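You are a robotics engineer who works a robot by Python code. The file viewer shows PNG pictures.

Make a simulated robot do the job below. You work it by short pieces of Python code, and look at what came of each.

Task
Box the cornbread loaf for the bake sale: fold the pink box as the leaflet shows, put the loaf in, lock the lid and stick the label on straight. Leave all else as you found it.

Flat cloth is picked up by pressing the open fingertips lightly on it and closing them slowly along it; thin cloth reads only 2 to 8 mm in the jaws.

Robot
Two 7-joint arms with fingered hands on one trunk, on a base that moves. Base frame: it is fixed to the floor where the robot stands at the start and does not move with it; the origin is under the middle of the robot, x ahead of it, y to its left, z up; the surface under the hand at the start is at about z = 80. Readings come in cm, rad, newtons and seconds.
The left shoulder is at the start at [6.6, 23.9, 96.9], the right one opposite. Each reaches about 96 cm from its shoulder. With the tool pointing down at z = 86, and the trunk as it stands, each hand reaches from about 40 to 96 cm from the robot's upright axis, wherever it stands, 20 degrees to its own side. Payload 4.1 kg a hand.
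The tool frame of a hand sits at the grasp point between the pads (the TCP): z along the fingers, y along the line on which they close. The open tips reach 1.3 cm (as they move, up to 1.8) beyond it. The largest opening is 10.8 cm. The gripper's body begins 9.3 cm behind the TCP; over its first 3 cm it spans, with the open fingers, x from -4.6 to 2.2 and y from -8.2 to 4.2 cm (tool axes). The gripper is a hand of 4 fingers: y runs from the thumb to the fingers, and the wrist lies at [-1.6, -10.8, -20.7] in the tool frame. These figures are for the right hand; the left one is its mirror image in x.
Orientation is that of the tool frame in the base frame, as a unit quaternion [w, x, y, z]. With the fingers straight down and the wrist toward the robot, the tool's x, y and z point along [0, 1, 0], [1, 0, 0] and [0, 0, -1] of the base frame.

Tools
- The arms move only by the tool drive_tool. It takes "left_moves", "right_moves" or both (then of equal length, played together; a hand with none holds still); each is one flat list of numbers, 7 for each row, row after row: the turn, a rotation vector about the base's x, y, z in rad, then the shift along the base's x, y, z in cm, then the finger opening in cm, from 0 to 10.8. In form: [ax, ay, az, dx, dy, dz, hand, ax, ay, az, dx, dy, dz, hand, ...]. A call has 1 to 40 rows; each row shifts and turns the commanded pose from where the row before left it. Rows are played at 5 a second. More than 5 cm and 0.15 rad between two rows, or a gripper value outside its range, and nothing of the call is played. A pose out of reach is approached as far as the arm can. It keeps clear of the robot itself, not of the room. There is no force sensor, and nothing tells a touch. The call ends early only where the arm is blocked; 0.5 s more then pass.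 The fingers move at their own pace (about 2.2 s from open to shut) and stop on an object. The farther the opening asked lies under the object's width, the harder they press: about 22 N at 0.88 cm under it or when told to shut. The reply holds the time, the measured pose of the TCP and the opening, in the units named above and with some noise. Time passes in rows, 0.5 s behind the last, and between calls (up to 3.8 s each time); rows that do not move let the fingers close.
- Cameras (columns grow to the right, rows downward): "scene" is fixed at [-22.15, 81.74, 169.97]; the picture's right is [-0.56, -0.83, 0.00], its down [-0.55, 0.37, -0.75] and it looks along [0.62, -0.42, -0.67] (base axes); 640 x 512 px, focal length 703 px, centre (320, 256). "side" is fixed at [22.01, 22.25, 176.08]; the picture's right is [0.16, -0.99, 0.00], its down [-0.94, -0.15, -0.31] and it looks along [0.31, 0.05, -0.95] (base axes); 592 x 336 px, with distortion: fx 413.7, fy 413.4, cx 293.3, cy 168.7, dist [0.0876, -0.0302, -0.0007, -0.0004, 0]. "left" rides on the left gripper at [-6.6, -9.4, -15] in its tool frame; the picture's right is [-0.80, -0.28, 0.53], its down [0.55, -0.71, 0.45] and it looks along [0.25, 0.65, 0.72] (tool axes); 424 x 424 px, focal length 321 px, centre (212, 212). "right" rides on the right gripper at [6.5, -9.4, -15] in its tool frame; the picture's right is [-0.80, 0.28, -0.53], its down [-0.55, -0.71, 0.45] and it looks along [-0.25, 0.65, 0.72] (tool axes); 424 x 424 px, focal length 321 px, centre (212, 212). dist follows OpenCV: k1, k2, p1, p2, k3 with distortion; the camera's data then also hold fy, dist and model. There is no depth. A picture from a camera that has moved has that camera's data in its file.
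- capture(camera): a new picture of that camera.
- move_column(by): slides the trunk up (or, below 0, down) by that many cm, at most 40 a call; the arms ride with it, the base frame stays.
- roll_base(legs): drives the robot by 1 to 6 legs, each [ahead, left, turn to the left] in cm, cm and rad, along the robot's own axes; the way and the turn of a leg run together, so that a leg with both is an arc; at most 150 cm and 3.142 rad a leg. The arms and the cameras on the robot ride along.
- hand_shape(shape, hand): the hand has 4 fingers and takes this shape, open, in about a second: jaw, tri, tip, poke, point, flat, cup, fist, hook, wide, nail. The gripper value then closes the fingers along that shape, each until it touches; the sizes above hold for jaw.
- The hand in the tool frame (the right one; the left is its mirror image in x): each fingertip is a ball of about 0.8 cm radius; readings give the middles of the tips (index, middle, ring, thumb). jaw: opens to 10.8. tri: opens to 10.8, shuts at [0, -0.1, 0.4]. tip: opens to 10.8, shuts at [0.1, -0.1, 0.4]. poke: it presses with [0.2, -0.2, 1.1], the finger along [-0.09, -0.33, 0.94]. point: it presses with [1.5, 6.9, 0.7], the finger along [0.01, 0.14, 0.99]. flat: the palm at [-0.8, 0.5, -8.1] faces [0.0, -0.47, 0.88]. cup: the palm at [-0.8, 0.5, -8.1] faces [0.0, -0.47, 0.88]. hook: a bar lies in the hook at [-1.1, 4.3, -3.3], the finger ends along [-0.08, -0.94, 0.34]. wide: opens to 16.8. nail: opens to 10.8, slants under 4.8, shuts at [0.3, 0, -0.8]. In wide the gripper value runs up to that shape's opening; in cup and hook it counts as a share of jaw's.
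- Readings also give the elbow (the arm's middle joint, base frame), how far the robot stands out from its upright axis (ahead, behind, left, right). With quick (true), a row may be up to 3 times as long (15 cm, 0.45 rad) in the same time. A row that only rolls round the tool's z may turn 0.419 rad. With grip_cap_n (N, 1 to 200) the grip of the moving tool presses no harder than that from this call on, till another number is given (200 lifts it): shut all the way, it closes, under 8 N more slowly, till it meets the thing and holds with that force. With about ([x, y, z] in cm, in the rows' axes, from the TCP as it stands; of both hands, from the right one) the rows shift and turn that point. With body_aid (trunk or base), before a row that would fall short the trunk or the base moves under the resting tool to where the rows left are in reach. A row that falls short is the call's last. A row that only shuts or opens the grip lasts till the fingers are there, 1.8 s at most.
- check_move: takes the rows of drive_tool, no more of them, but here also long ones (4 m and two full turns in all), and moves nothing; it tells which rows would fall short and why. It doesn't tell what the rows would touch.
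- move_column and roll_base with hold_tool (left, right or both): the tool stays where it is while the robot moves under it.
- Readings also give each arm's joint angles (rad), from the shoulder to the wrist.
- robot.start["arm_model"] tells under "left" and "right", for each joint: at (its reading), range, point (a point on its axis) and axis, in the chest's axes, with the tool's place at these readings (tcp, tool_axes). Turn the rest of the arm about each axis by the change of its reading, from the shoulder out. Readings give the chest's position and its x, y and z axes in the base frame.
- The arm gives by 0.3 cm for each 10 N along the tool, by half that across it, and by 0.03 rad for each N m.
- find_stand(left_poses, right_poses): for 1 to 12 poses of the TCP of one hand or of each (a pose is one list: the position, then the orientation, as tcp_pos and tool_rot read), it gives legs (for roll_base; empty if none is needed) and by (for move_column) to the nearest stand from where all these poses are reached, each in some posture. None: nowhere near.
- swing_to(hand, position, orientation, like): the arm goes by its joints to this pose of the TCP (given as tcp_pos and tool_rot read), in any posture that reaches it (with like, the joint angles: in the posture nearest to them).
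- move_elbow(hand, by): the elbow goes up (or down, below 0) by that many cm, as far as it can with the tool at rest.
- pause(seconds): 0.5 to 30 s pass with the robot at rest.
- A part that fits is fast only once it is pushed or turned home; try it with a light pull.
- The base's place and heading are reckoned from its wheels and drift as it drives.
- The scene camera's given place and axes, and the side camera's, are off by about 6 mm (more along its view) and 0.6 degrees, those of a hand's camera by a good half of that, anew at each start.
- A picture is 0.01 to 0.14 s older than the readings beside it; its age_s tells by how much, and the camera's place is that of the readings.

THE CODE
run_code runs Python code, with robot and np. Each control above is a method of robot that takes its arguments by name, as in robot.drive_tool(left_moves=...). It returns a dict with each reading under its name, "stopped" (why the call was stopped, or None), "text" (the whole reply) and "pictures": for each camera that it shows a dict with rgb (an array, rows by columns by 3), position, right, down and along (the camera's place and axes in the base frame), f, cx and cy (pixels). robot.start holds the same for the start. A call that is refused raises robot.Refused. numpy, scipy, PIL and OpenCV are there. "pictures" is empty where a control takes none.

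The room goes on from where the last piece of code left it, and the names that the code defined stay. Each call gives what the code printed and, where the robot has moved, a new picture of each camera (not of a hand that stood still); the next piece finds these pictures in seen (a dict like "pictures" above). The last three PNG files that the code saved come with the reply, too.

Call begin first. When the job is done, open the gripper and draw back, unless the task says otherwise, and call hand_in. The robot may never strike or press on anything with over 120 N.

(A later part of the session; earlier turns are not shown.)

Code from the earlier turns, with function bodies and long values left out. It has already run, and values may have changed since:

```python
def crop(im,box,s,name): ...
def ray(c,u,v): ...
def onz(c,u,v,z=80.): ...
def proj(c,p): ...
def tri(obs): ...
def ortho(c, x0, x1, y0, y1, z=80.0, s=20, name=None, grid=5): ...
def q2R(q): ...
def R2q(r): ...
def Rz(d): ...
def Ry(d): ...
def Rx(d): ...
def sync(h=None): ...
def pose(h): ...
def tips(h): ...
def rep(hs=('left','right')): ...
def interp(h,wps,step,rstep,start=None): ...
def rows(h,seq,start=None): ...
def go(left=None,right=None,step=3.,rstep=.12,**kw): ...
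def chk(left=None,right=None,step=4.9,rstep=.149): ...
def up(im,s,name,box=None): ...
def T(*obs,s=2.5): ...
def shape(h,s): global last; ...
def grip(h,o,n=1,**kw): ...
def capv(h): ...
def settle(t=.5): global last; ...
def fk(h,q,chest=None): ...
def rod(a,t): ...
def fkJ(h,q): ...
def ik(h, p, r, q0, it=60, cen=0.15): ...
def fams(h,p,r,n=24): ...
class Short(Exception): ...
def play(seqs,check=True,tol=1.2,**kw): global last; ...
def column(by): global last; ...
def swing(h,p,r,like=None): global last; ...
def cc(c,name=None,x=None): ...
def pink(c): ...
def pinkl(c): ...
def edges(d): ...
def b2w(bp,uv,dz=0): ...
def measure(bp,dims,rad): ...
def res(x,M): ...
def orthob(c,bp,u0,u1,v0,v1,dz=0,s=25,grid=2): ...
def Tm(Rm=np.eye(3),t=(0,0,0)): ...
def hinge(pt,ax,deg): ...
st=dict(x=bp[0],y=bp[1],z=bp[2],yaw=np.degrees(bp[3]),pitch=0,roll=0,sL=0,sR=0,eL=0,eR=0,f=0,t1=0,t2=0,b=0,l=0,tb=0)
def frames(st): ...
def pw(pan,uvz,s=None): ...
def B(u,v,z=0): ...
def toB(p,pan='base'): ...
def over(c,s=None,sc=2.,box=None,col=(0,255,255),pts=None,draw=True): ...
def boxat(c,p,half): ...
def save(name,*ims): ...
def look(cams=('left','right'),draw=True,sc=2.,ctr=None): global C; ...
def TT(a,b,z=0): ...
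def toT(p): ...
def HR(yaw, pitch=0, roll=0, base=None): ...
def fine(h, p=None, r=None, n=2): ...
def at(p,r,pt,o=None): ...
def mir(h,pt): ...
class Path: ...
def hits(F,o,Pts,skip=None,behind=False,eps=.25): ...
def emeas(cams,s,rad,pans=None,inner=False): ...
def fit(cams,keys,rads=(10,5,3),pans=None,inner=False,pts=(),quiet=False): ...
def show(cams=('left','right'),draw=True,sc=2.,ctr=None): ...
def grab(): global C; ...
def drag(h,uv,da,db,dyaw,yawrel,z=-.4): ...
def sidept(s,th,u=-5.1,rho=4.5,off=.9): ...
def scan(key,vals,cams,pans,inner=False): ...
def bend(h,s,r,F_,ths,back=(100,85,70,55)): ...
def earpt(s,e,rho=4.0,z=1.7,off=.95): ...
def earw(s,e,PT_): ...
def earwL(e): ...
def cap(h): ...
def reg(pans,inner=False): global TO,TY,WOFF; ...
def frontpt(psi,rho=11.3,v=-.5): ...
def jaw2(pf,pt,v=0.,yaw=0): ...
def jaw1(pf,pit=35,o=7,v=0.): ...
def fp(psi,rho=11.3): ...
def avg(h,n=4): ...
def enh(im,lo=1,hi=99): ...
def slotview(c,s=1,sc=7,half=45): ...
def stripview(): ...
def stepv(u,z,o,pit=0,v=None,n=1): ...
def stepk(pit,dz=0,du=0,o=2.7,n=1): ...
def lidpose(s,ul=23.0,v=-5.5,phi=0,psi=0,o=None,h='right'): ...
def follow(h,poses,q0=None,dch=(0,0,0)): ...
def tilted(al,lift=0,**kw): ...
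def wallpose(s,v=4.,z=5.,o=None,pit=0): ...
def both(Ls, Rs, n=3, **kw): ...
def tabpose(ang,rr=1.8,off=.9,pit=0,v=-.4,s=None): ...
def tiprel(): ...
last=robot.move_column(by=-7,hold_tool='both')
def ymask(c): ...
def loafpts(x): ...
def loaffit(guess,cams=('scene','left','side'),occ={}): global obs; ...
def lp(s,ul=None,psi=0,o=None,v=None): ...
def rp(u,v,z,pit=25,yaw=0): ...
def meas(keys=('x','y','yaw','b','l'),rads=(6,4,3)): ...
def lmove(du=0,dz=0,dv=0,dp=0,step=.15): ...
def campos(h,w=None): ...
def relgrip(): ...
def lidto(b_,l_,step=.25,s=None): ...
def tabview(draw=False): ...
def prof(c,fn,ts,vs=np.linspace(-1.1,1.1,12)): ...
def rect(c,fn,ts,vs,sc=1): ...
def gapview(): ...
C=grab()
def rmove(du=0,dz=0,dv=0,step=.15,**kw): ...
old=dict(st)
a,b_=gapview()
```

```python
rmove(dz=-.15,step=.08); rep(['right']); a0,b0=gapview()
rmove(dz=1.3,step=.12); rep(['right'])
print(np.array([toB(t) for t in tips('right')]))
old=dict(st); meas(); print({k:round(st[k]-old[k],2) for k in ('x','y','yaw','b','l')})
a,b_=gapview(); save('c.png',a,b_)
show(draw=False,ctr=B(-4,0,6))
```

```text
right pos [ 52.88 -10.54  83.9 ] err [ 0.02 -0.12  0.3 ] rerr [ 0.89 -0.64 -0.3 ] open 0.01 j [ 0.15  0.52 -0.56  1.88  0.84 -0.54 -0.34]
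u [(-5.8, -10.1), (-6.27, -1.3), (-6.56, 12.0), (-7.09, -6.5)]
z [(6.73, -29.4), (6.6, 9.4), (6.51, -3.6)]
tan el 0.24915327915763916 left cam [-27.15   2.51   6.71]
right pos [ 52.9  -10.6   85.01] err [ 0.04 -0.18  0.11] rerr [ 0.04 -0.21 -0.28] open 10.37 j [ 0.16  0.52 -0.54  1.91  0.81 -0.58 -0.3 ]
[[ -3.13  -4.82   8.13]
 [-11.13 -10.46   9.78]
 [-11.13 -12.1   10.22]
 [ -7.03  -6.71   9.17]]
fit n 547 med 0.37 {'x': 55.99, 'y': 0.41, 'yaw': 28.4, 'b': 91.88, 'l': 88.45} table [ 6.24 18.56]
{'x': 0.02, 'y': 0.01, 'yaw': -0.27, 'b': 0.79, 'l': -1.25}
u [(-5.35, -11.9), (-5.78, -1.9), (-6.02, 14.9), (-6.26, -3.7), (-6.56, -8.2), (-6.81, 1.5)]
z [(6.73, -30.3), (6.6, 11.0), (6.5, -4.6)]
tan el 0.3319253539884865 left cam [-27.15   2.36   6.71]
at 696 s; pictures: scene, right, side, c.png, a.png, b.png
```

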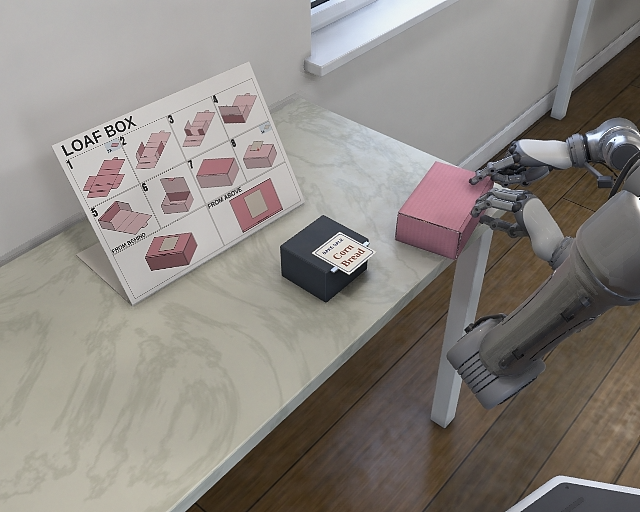

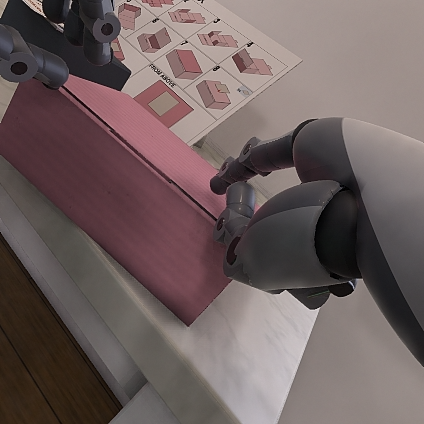

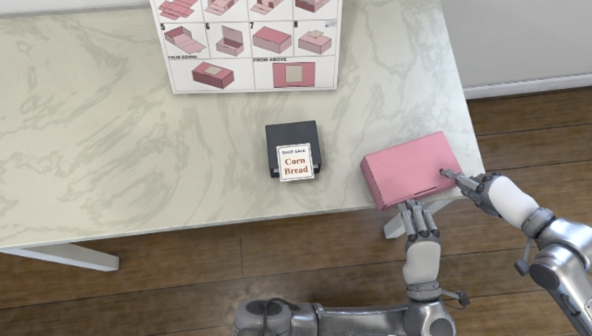

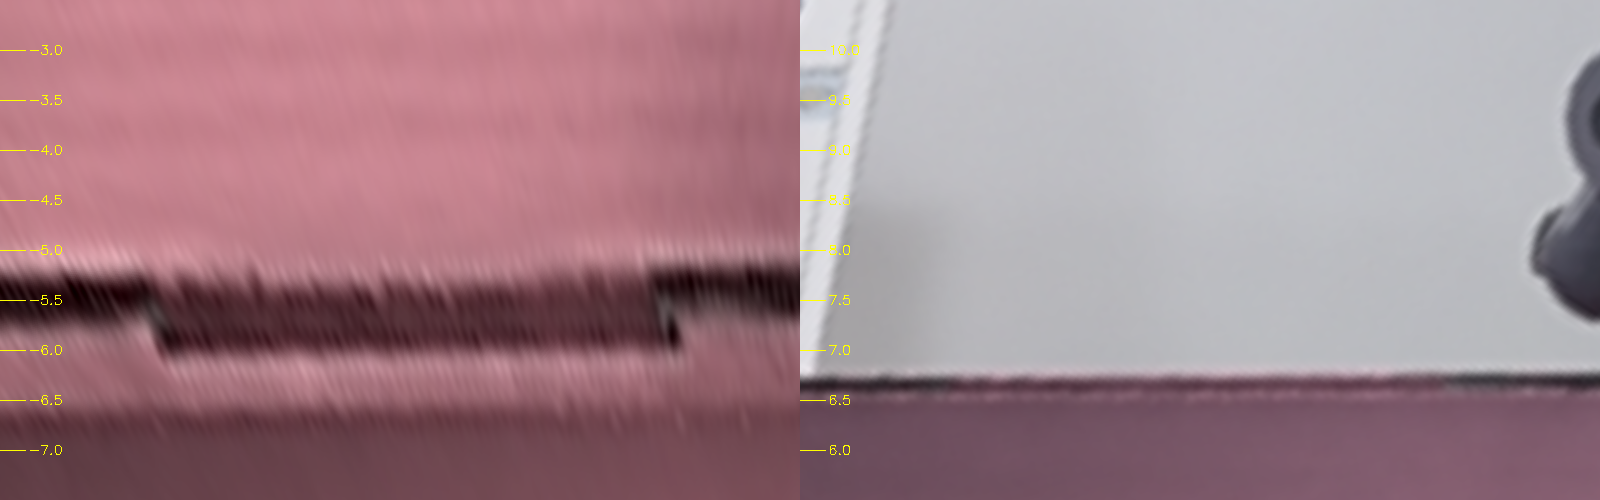

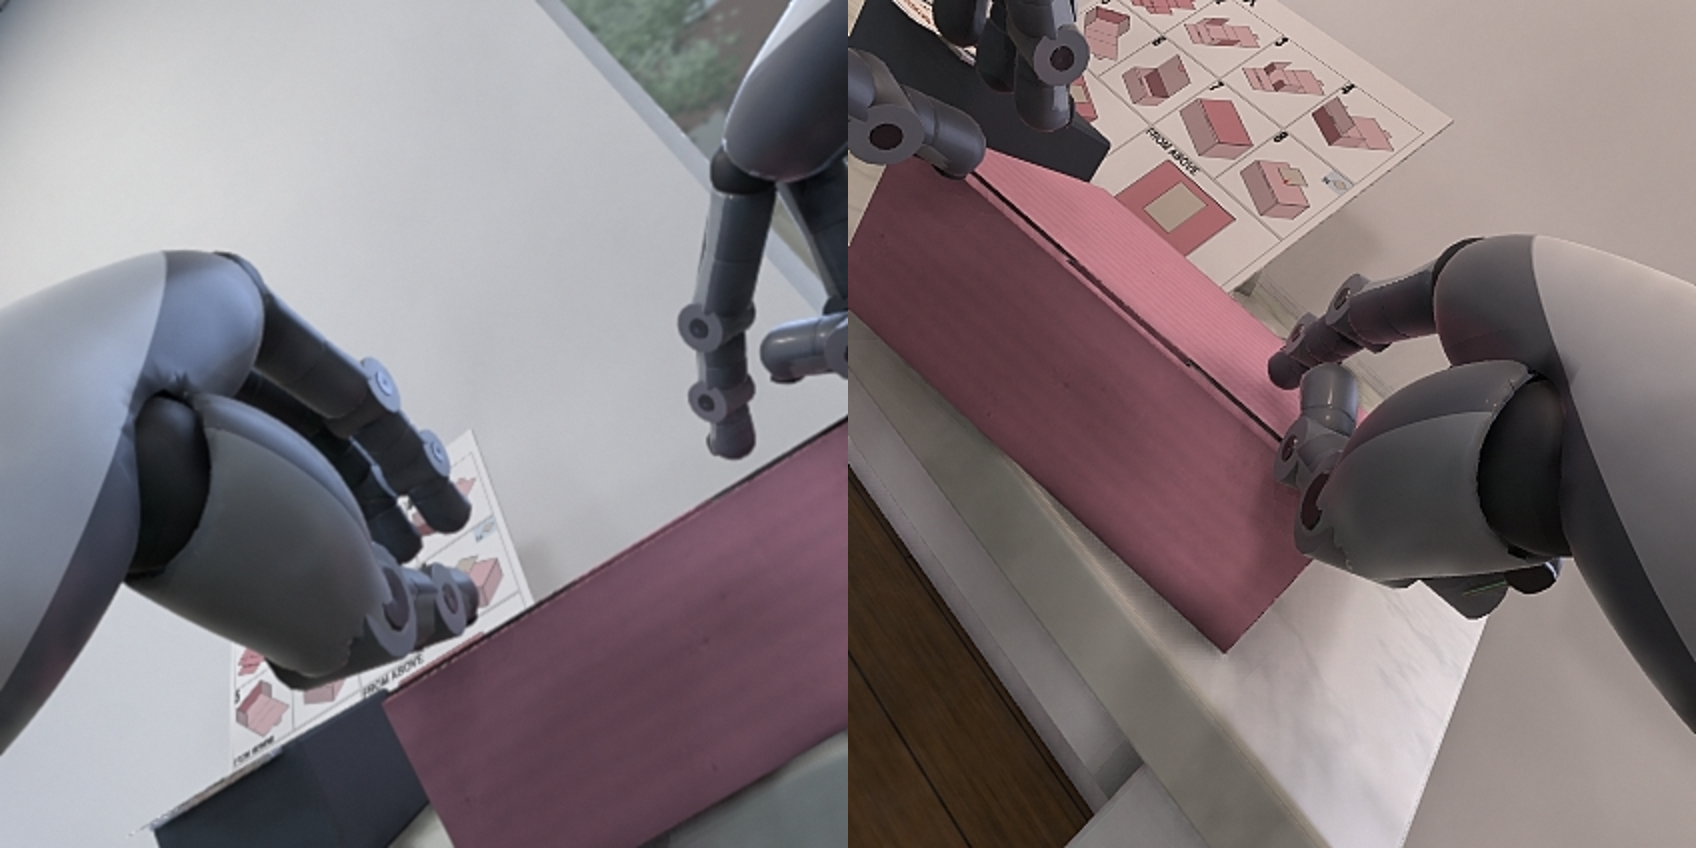

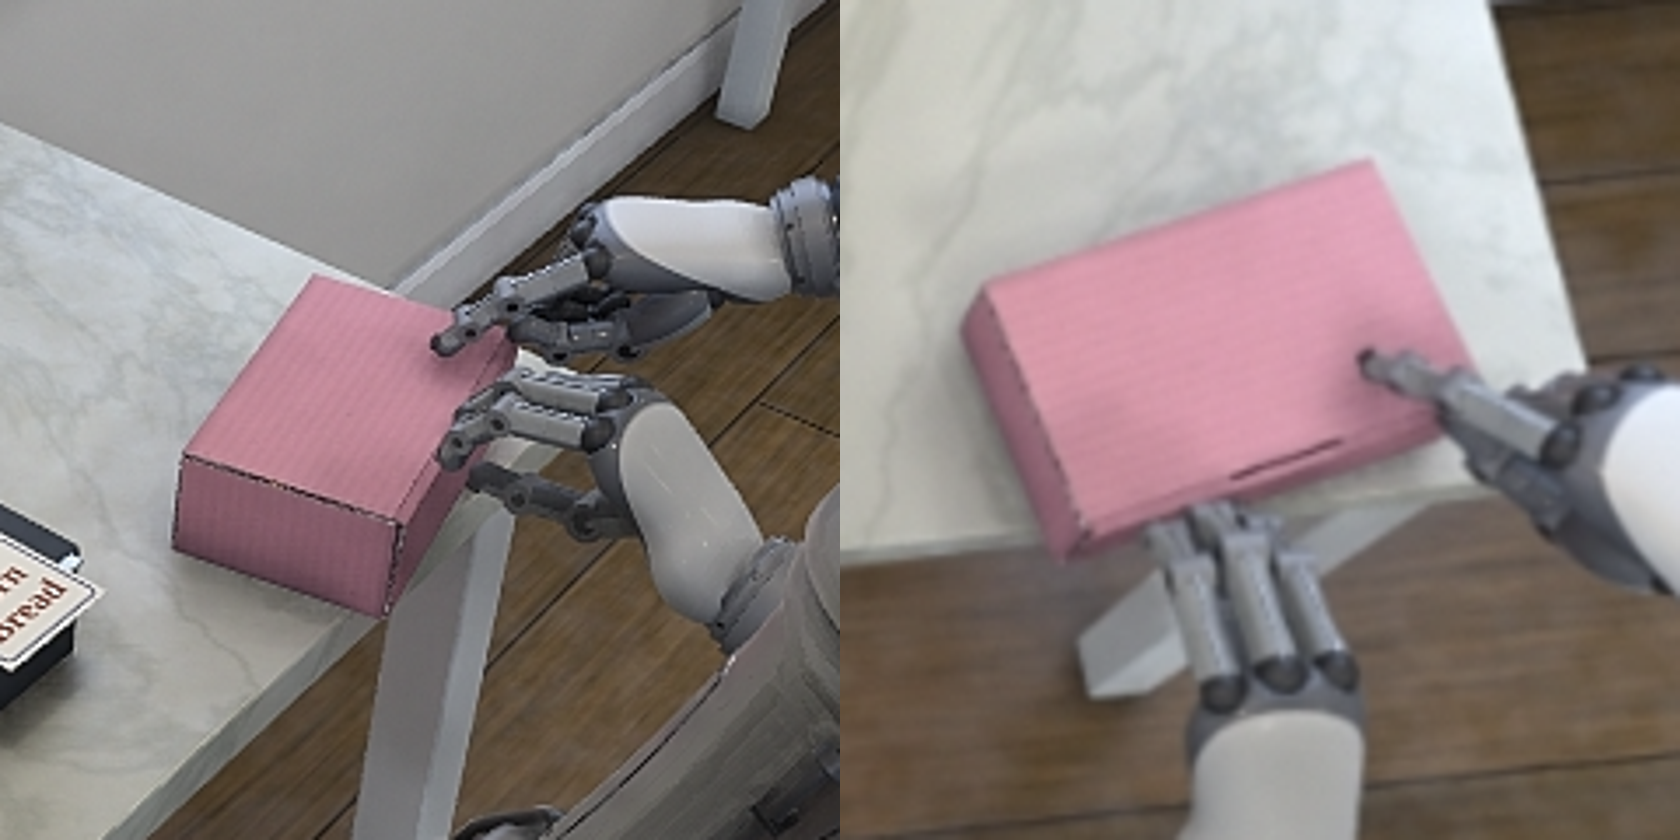

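```python
rmove(dz=7,du=-3,dv=-6,step=1.5)
p,r=pose('left'); print('tips tool',np.array(last['left_fingertips']))
print('left ori rel', r.as_matrix())
print(last.keys())
```

```text
tips tool [[-0.91  1.22  0.38]
 [ 0.99  1.27  0.44]
 [ 2.8   1.19  0.02]
 [-0.06 -1.42  0.3 ]]
left ori rel [[-0.3   0.38  0.87]
 [ 0.95  0.1   0.29]
 [ 0.02  0.92 -0.4 ]]
dict_keys(['stopped', 'text', 't', 'left_tcp_pos', 'left_tool_rot', 'left_opening', 'left_shape', 'left_fingertips', 'left_joint angles', 'left_elbow', 'right_tcp_pos', 'right_tool_rot', 'right_opening', 'right_shape', 'right_fingertips', 'right_joint angles', 'right_elbow', "right joints allow a turn about the tool's z of", 'trunk travel left (down, up)', 'robot x, y, heading', 'stands out', 'chest position', 'chest axes', 'pictures'])
at 698 s; pictures: scene, right, side
```

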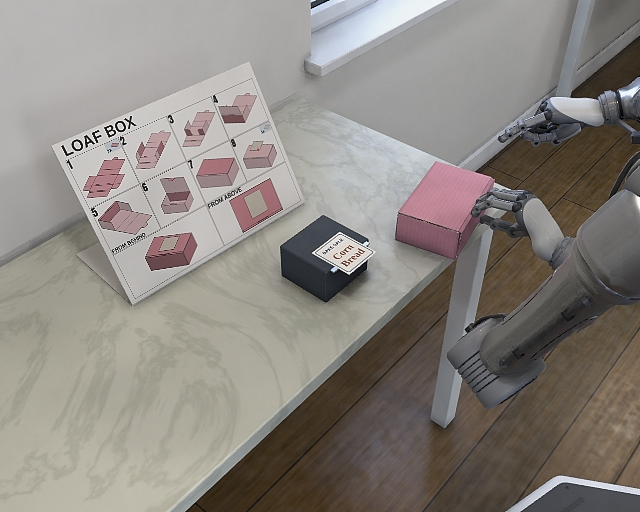

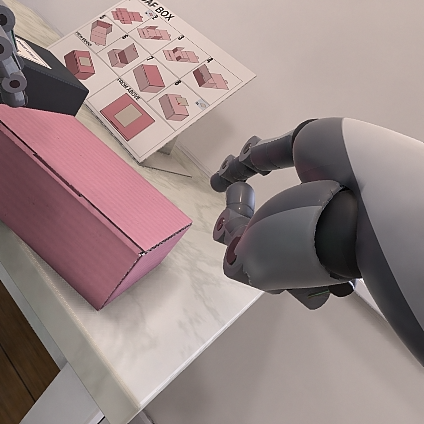

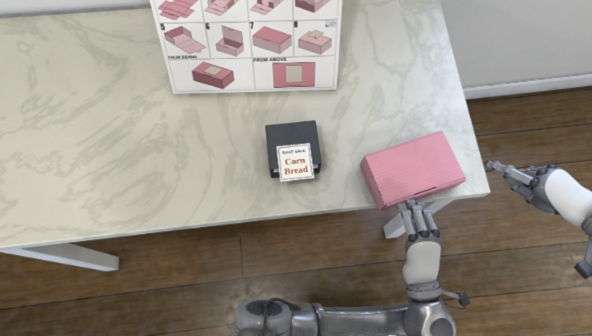

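```python
st.update(b=90,l=90,tb=90)
PM=np.array([.99,1.27,.44])
r1=HR(0,55,base=20)
p0=B(-9.5,5,8.5); p1=B(-8.6,5,4.8)
go(left=[at(p0,r1,PM,.9),at(p1,r1,PM,.9)],step=1.5); rep(['left'])
d=Rz(22).apply([1,0,0])
go(left=[at(p1+d*3.5,r1,PM,.9)],step=.25); rep(['left'])
st['yaw']-=7; st['x']+=1.5; st['y']+=.6
meas(('x','y','yaw'),rads=(14,8,4,3)); show()
```

```text
left pos [45.31 -0.45 84.18] err [-0.05  0.14 -0.  ] rerr [ 0.05 -0.03 -0.34] open 1.0 j [ 0.31  0.12 -1.35  1.32 -1.24 -1.68  1.87]
left pos [48.51  0.77 83.92] err [-0.1   0.05 -0.26] rerr [-0.04 -0.16 -0.3 ] open 0.93 j [ 0.36  0.14 -1.32  1.29 -1.2  -1.65  1.9 ]
fit n 522 med 0.35 {'x': 57.31, 'y': 0.81, 'yaw': 23.84} table [ 7.62 18.59]
at 704 s; pictures: scene, left, side, a.png, b.png
```

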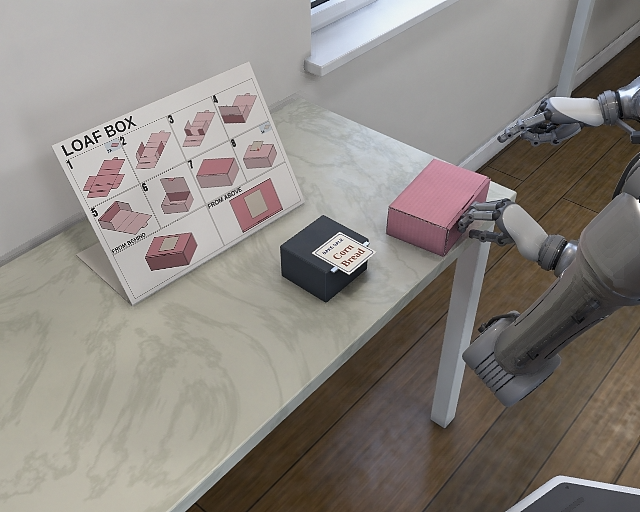

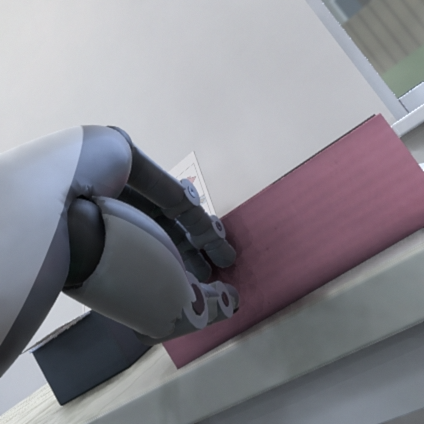

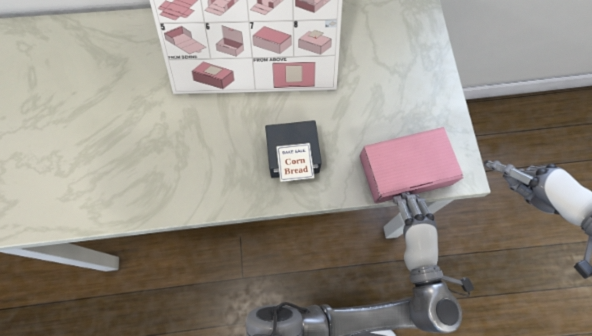

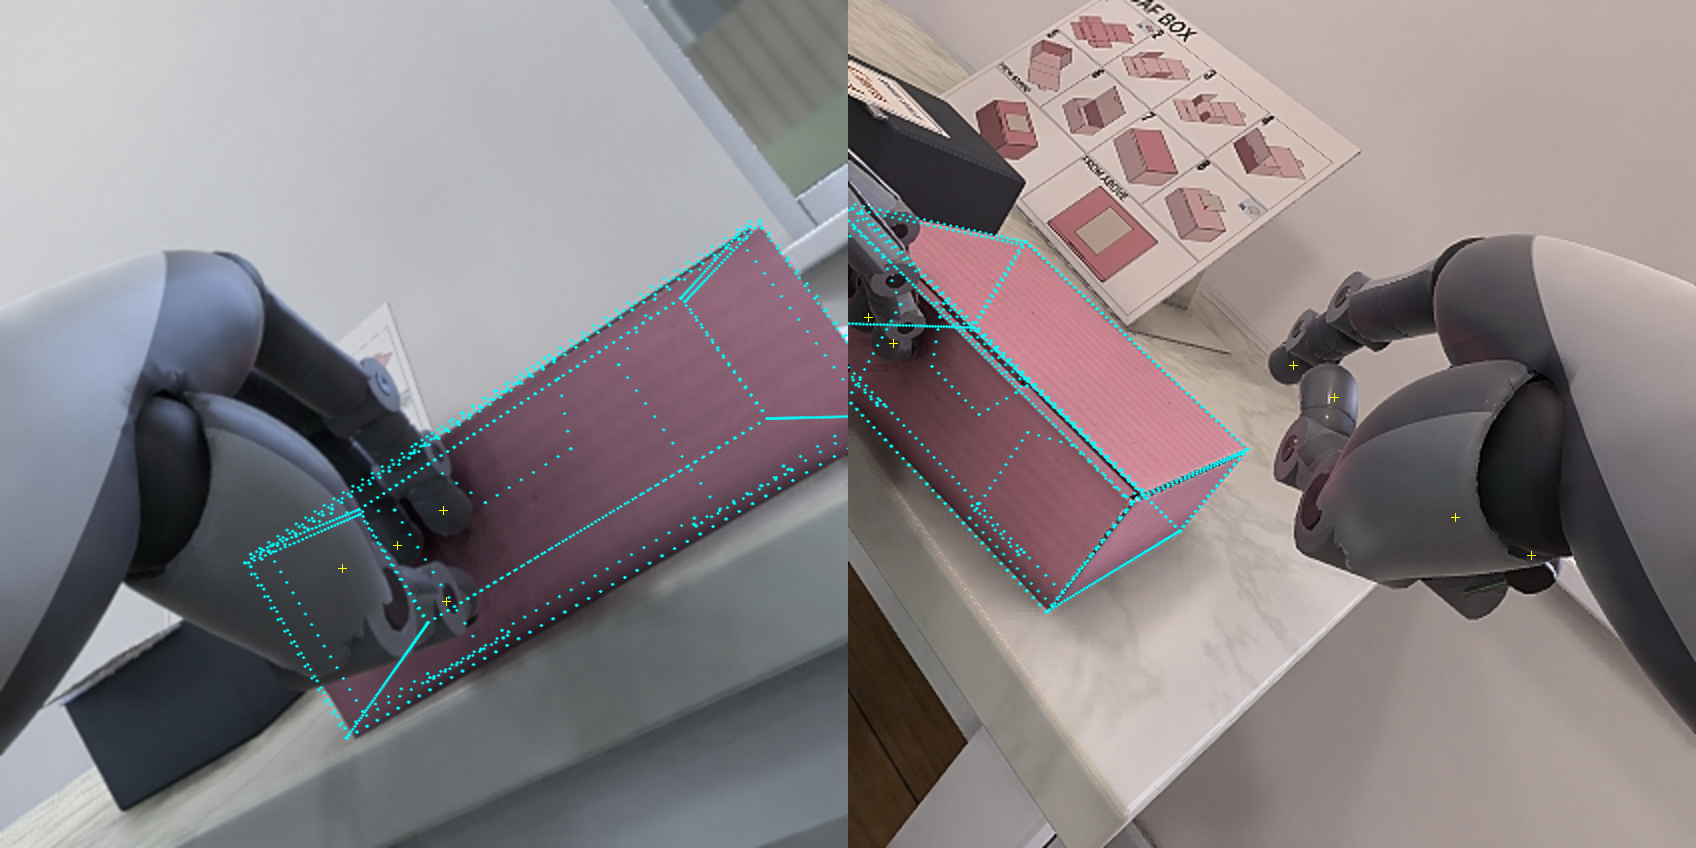

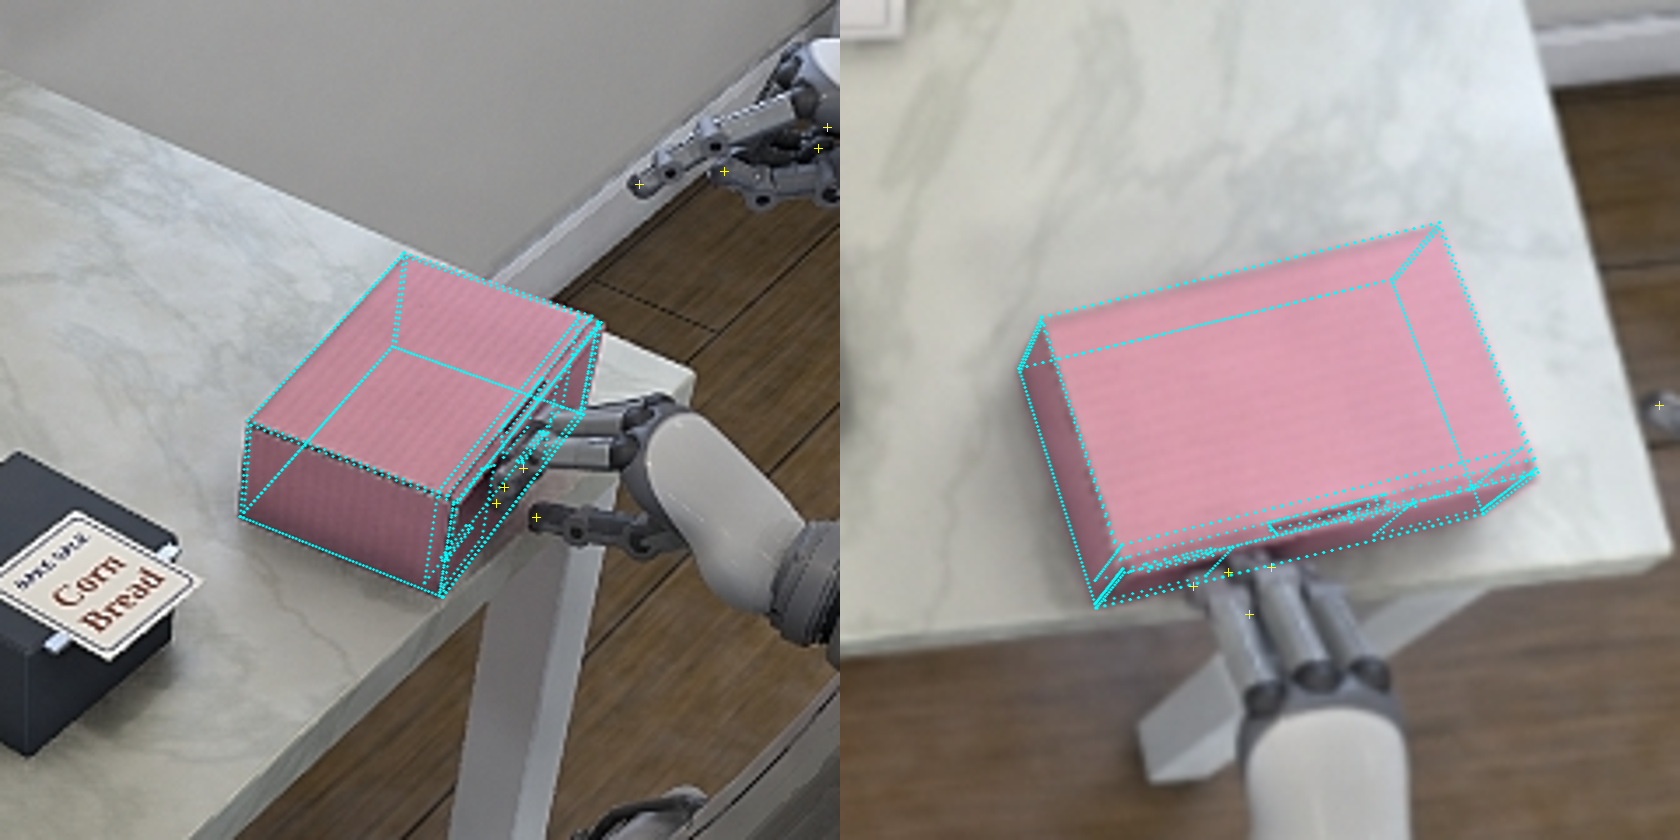

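```python
p2=p1+d*3.5+np.array([0,0,.2])
go(left=[at(p2+Rz(18).apply([1,0,0])*3.4,HR(0,55,base=16),PM,.9)],step=.25); rep(['left'])
st['yaw']-=7.5; st['x']+=2.4; st['y']+=.7
meas(('x','y','yaw'),rads=(14,8,4,3)); show()
```

```text
left pos [51.72  1.65 84.25] err [-0.03 -0.17 -0.13] rerr [ 0.25 -0.25 -0.22] open 0.98 j [ 0.4   0.2  -1.31  1.3  -1.17 -1.54  1.92]
fit n 517 med 0.37 {'x': 60.05, 'y': 1.38, 'yaw': 16.4} table [10.41 18.38]
at 707 s; pictures: scene, left, side, a.png, b.png
```

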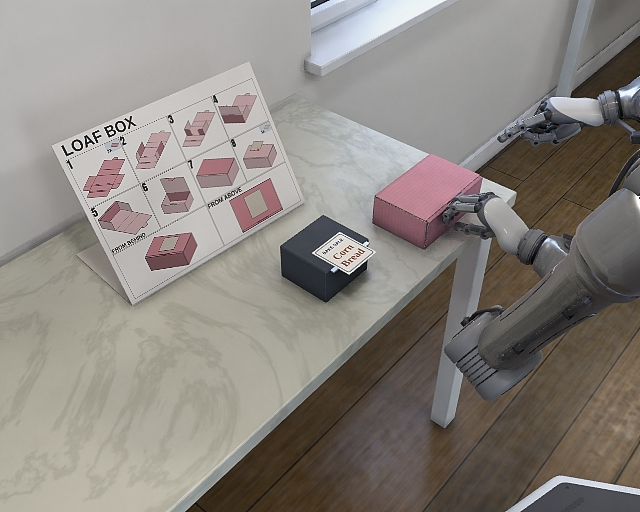

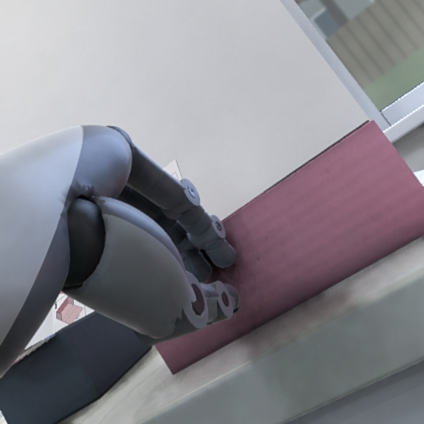

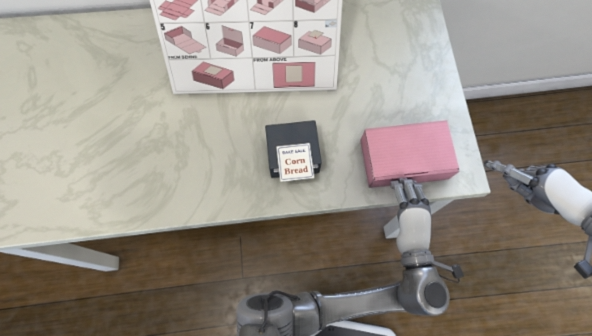

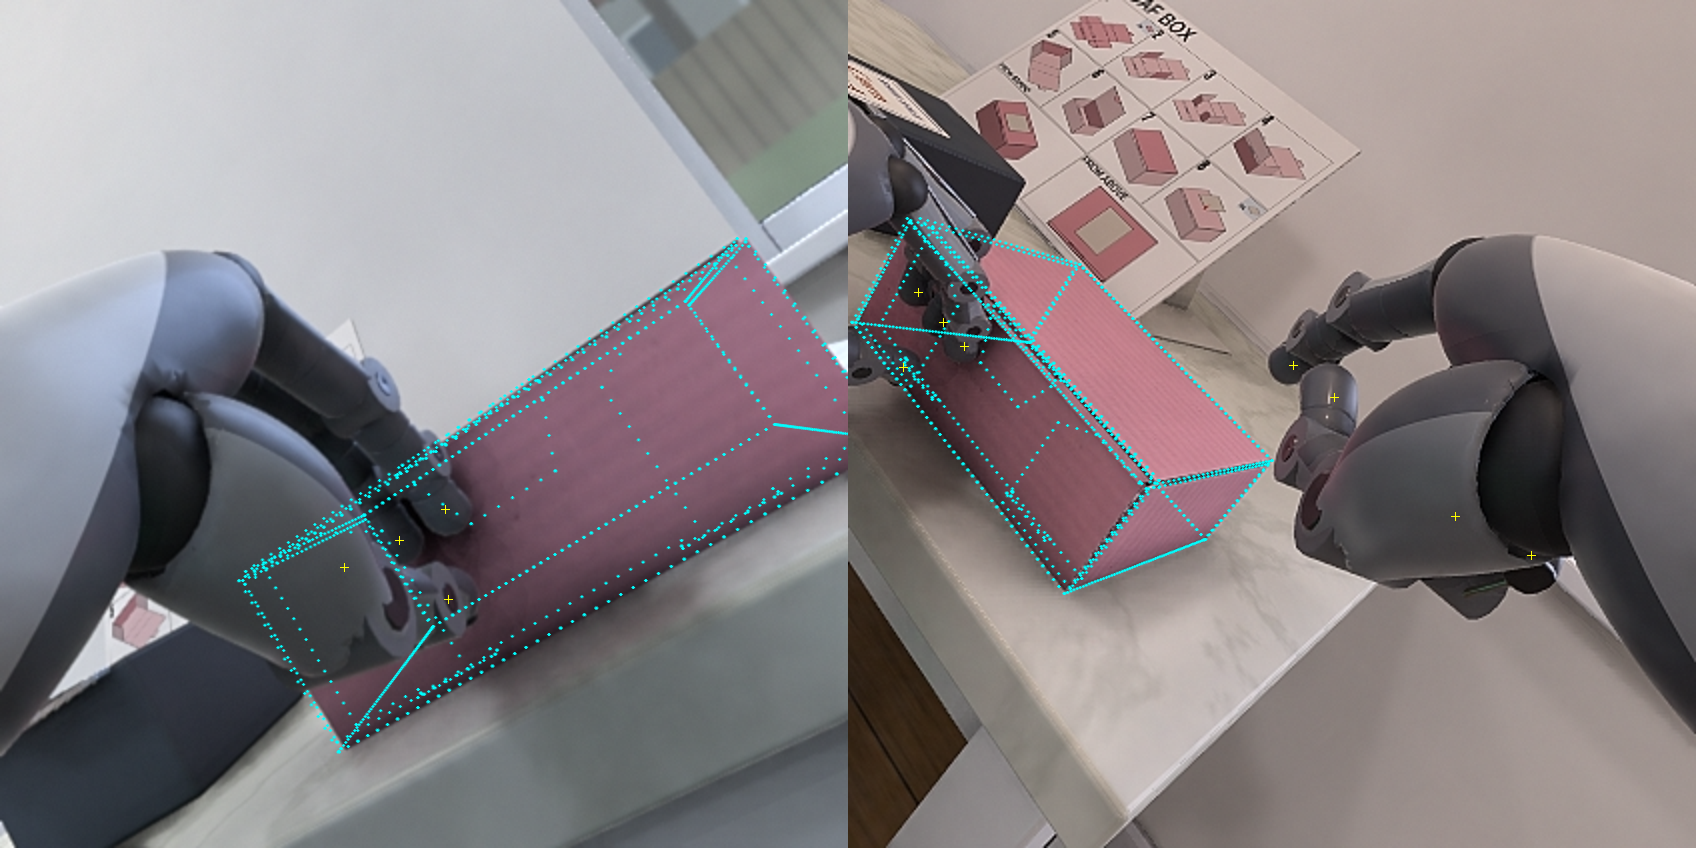

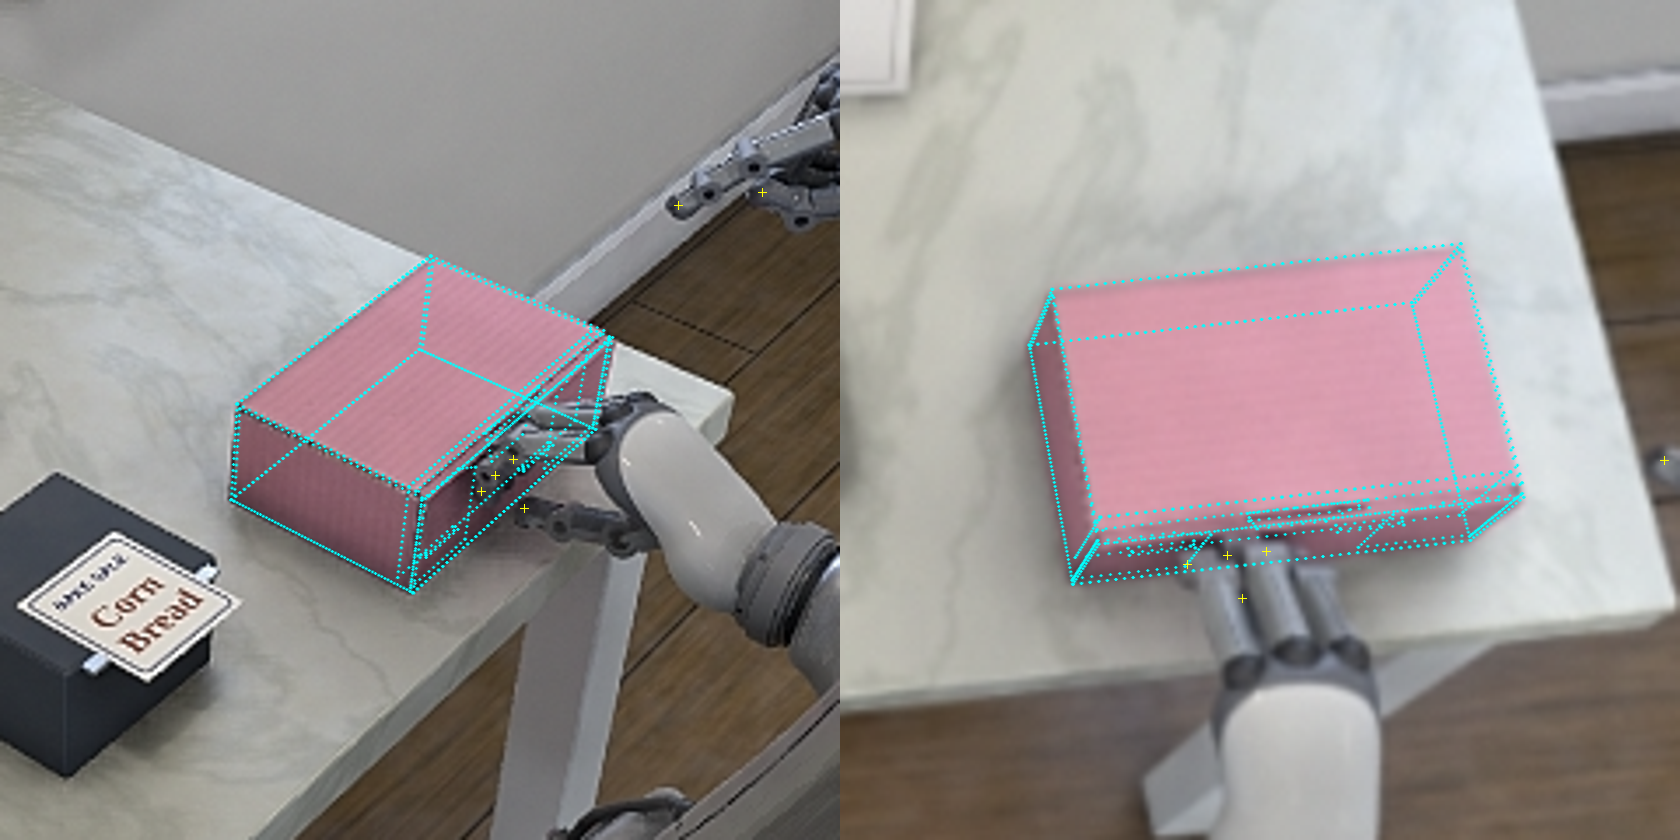

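```python
lmove(du=-3,step=1)
go(left=[(B(-13,10,14),HR(0,45,base=16),4)],step=2)
cs=avg('scene',8); cd=avg('side',8)
L0=np.array([53,27,87.])
bs=boxat(cs,L0,55); bd=boxat(cd,L0,45); print(bs,bd)
save('a.png',over(cs,sc=8,box=bs,draw=False),over(cd,sc=9.777,box=bd,draw=False))
```

```text
(288, 197, 398, 307) (251, 115, 341, 205)
at 710 s; pictures: scene, left, side, a.png
```

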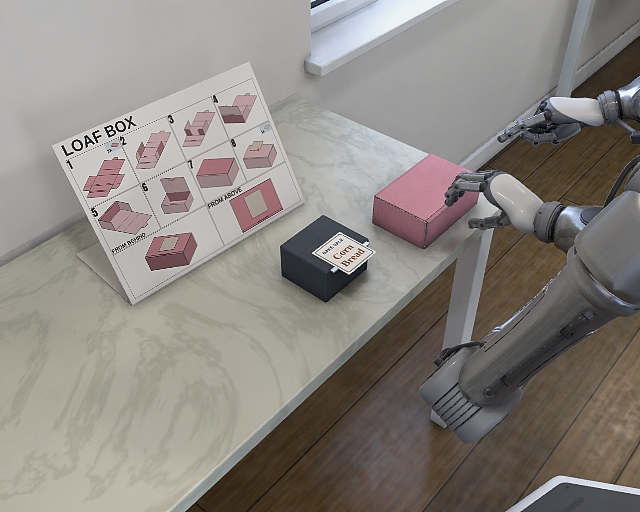

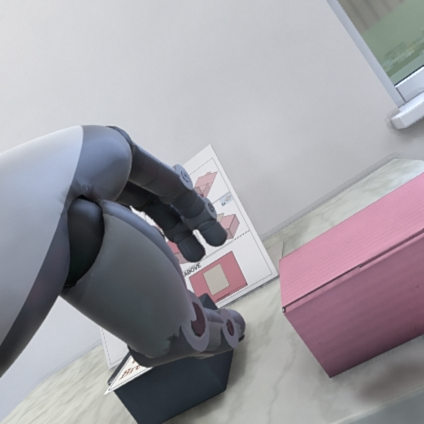

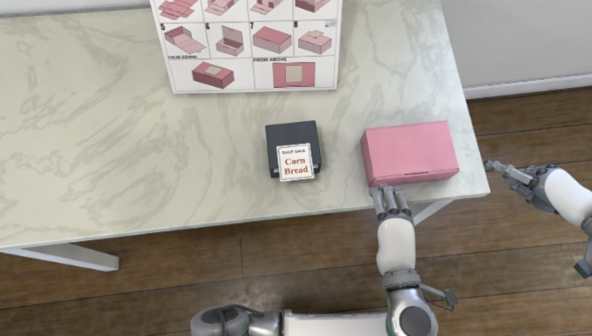

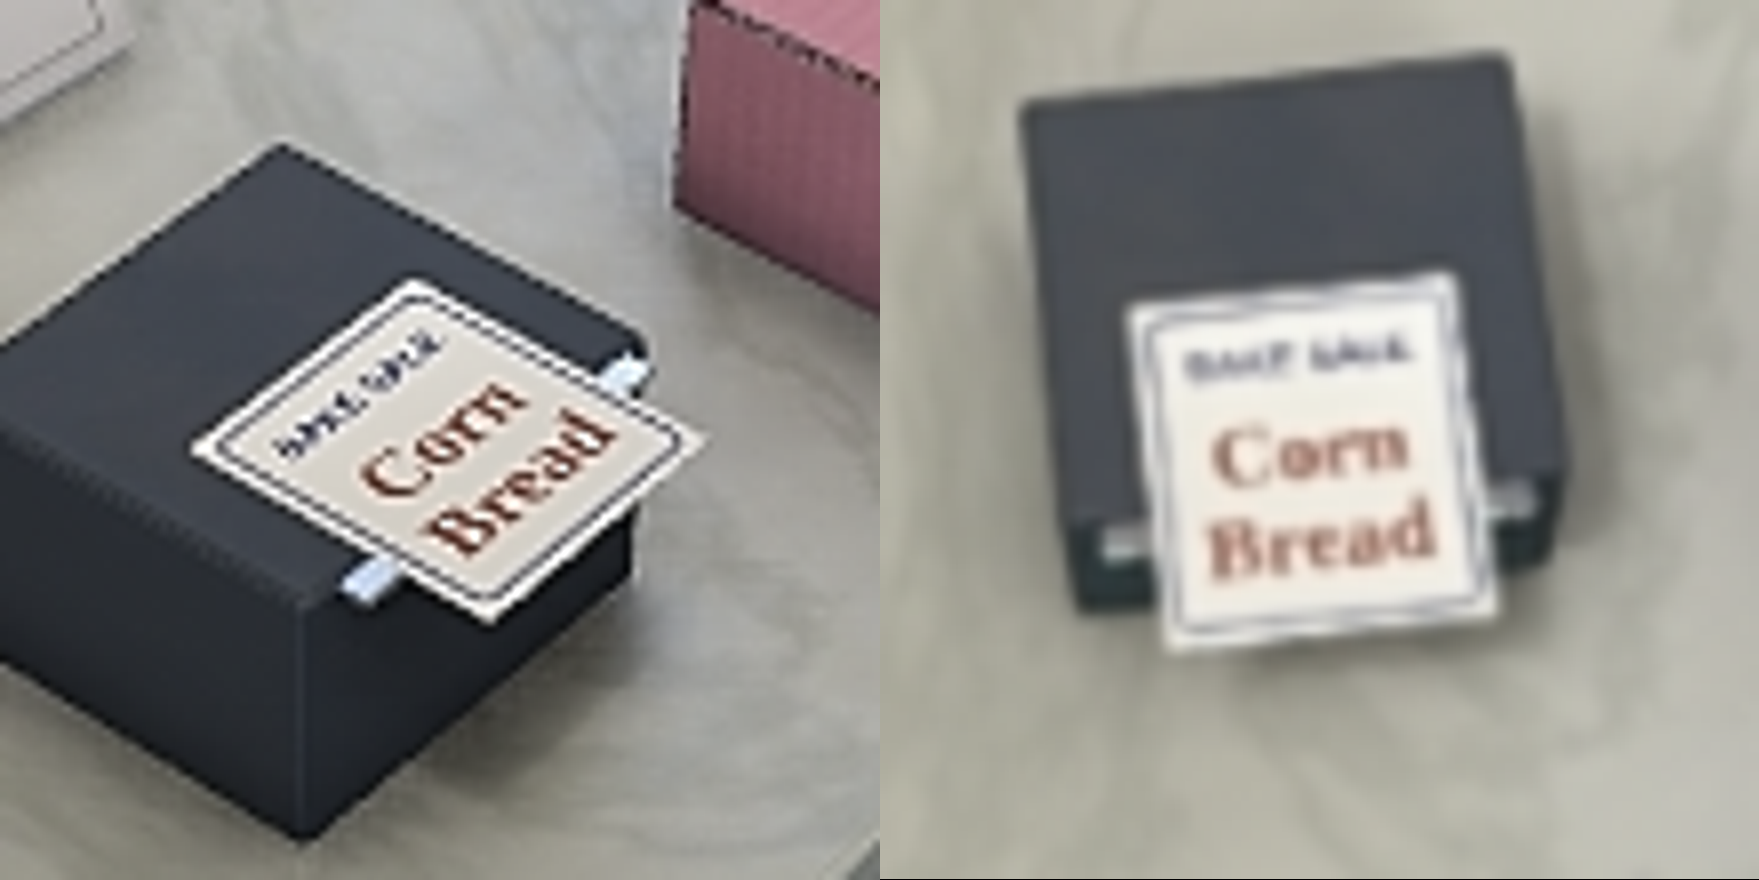

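```python
S=lambda x,y:(cs,288+x/8,197+y/8); D=lambda x,y:(cd,251+(x-880)/9.777,115+y/9.777)
LC=[]
for nm,a,b in [('BL',(187,447),(1122,305)),('BR',(413,277),(1456,268)),('FR',(712,437),(1503,614)),('FL',(490,626),(1167,657))]:
    p,e=tri([S(*a),D(*b)]); LC.append(p); print(nm,p,e,toT(p))
LC=np.array(LC); print([np.linalg.norm(LC[i]-LC[(i+1)%4]) for i in range(4)])
dv=LC[0]+LC[1]-LC[2]-LC[3]; print('yaw',np.degrees(np.arctan2(dv[1],dv[0])),'slope',np.degrees(np.arcsin(dv[2]/np.linalg.norm(dv))))
for nm,a,b in [('dBR',(280,140),(1508,50)),('dFR',(645,332),(1566,470)),('dFL',(303,603),(1062,525)),('dFLb',(305,845),(1078,612)),('rollL',(352,595),(1102,545)),('rollR',(640,362),(1538,495))]:
    p,e=tri([S(*a),D(*b)]); print(nm,p,e,toT(p))
print('left cam in tool', pose('left')[1].inv().apply(campos('left')-pose('left')[0]))
```

```text
BL [55.25 32.21 87.85] [0.0, 0.0] [14.31 49.33  7.85]
BR [57.6  24.63 87.56] [0.02, 0.02] [14.48 41.4   7.56]
FR [49.37 22.26 87.61] [0.04, 0.04] [ 5.91 41.39  7.62]
FL [47.12 29.71 87.55] [0.1, 0.1] [ 5.81 49.18  7.55]
[np.float64(7.94125130626681), np.float64(8.56718086162497), np.float64(7.786029111967226), np.float64(8.51175452263996)]
yaw 16.57468382771973 slope 0.8218041719687211
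dBR [63.47 24.32 87.46] [0.03, 0.03] [20.03 39.48  7.46]
dFR [53.09 21.35 87.56] [0.04, 0.04] [ 9.24 39.49  7.56]
dFL [49.82 32.67 87.62] [0.1, 0.1] [ 9.22 51.27  7.62]
dFLb [49.9  32.64 80.25] [0.0, 0.0] [ 9.29 51.22  0.26]
rollL [49.49 31.66 87.6 ] [0.08, 0.08] [ 8.62 50.39  7.6 ]
rollR [52.46 21.92 87.38] [0.07, 0.07] [ 8.79 40.21  7.39]
left cam in tool [ -6.6  -9.4 -15. ]
at 710 s; pictures: none, as the robot has not moved
```

```python
print(last['chest position'],last['trunk travel left (down, up)'],last['stands out'],last['robot x, y, heading'],last['left_elbow'],last['right_elbow'])
rep()
for j in robot.start['arm_model']['left']['joints'] if 'joints' in robot.start['arm_model']['left'] else []: print(j)
```

```text
[-5.51, -0.12, 129.81] [-80.5, 13.5] [63.0, 28.9, 41.1, 56.1] [-5.85, 0.09, -0.001] [14.22, 34.53, 94.87] [10.14, -47.98, 100.8]
left pos [44.61  7.19 93.88] err [-0.15 -0.12 -0.29] rerr [ 0.1  -0.24 -0.22] open 3.76 j [ 0.3   0.38 -1.26  1.93 -1.05 -1.66  1.52]
right pos [ 53.32 -17.38  91.87] err [ 0.25 -0.25 -0.03] rerr [ 0.04 -0.21 -0.28] open 10.37 j [ 0.17  0.71 -0.44  2.04  0.98 -0.64 -0.26]
at 710 s; pictures: none, as the robot has not moved
```

```python
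LY=16.5
Lf=(LC[2]+LC[3])/2; Lf[2]=87.55; uL=Rz(LY).apply([1,0,0])
np.set_printoptions(precision=2,suppress=True,linewidth=160)
for dz in (0,-10,-20,-28):
  for pit in (70,80,90):
    r=HR(0,pit,base=LY); r2=HR(0,min(pit,75))
    ps=[(Lf-uL*4,r),(Lf+uL*.8,r),(Lf-uL*2+[0,0,5],r),(B(-3,0,13),r),(B(-3,0,9.5),r2),(B(-8,0,9.5),r2)]
    o=follow('left',ps,dch=(0,0,dz))
    print(dz,pit,'err',[round(float(np.max(x[1])),2) for x in o],'marg',[round(float(x[2]),2) for x in o],'elb',o[0][3],o[4][3],'q',o[1][0])
```

```text
0 70 err [0.0, 0.0, 0.0, 0.0, 0.0, 0.0] marg [0.67, 0.78, 0.79, 0.47, 0.46, 0.45] elb [ 2.69 43.77 97.29] [16.77 22.43 94.59] q [ 0.02  0.58 -0.83  1.5  -1.67 -1.23  2.22]
0 80 err [0.0, 0.0, 0.0, 0.0, 0.0, 0.0] marg [0.57, 0.64, 0.71, 0.46, 0.45, 0.44] elb [ 3.49 42.11 96.35] [17.09 21.78 94.75] q [ 0.06  0.54 -0.83  1.35 -1.84 -1.36  2.37]
0 90 err [0.0, 0.0, 0.0, 0.0, 0.0, 0.0] marg [0.45, 0.5, 0.57, 0.42, 0.44, 0.44] elb [ 4.76 40.07 95.4 ] [16.91 21.69 94.68] q [ 0.1   0.49 -0.81  1.17 -1.98 -1.51  2.49]
-10 70 err [0.0, 0.0, 0.0, 0.0, 0.0, 0.0] marg [0.61, 0.69, 0.5, 0.5, 0.51, 0.48] elb [ 2.36 46.36 89.03] [17.62 24.07 84.94] q [-0.01  0.64 -0.74  1.82 -1.54 -1.15  1.95]
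-10 80 err [0.0, 0.0, 0.0, 0.0, 0.0, 0.0] marg [0.66, 0.77, 0.62, 0.51, 0.51, 0.49] elb [ 2.97 45.61 88.51] [17.66 24.03 84.96] q [ 0.02  0.63 -0.75  1.69 -1.74 -1.24  2.12]
-10 90 err [0.0, 0.0, 0.0, 0.0, 0.0, 0.0] marg [0.57, 0.65, 0.72, 0.51, 0.5, 0.48] elb [ 3.9  44.46 87.79] [17.44 23.9  84.86] q [ 0.06  0.6  -0.76  1.55 -1.91 -1.35  2.26]
-20 70 err [0.0, 0.0, 0.0, 0.0, 0.0, 0.0] marg [0.33, 0.42, 0.25, 0.49, 0.51, 0.47] elb [ 3.45 47.09 79.63] [20.38 23.76 76.27] q [ 0.01  0.64 -0.65  2.09 -1.36 -1.09  1.63]
-20 80 err [0.0, 0.0, 0.0, 0.0, 0.0, 0.0] marg [0.45, 0.54, 0.37, 0.52, 0.52, 0.49] elb [ 4.05 47.58 80.07] [20.18 24.21 76.18] q [ 0.03  0.67 -0.67  1.97 -1.59 -1.14  1.85]
-20 90 err [0.0, 0.0, 0.0, 0.0, 0.0, 0.0] marg [0.58, 0.67, 0.48, 0.54, 0.51, 0.48] elb [ 4.87 47.38 79.99] [19.91 24.03 76.03] q [ 0.06  0.68 -0.69  1.85 -1.78 -1.23  2.03]
-28 70 err [0.0, 0.0, 0.0, 0.0, 0.0, 0.0] marg [0.14, 0.24, 0.08, 0.47, 0.49, 0.43] elb [ 5.87 45.59 70.78] [23.74 22.42 70.29] q [ 0.07  0.59 -0.57  2.27 -1.16 -1.09  1.32]
-28 80 err [0.0, 0.0, 0.0, 0.0, 0.0, 0.0] marg [0.25, 0.36, 0.19, 0.51, 0.51, 0.46] elb [ 6.07 47.69 72.41] [23.46 23.26 70.09] q [ 0.07  0.66 -0.6   2.16 -1.42 -1.08  1.6 ]
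-28 90 err [0.0, 0.0, 0.0, 0.0, 0.0, 0.0] marg [0.37, 0.47, 0.31, 0.55, 0.5, 0.46] elb [ 6.77 48.61 73.3 ] [23.21 23.08 69.94] q [ 0.09  0.7  -0.62  2.04 -1.64 -1.14  1.82]
at 710 s; pictures: none, as the robot has not moved
```

```python
rL=HR(0,88,base=LY)
go(left=[(np.array([41,12,96.]),HR(0,55,base=LY),4)],step=2.5)
shape('left','tri'); grip('left',3.,grip_cap_n=8)
go(left=[(Lf-uL*7+[0,0,5],rL,3.),(Lf-uL*4,rL,3.)],step=2.5,rstep=.1); fine('left'); rep(['left'])
print(np.array(last['left_fingertips']), last['left_elbow'])
grab(); tp=np.vstack([tips('left'),LC])
save('a.png',over(C['left'],sc=2.2,pts=tp,draw=False),over(C['scene'],sc=5.83,box=boxat(C['scene'],Lf,80),pts=tp,draw=False))
```

```text
left pos [44.47 24.73 87.46] err [ 0.06 -0.12 -0.09] rerr [ 0.06 -0.02  0.07] open 3.0 j [ 0.19  0.6  -1.19  1.29 -1.72 -1.74  2.34]
[[-0.88  2.2   0.37]
 [ 0.9   2.33  0.41]
 [ 2.67 -0.78 -5.98]
 [ 0.14 -2.45  0.34]] [10.03, 42.79, 97.48]
at 718 s; pictures: scene, left, side, a.png
```

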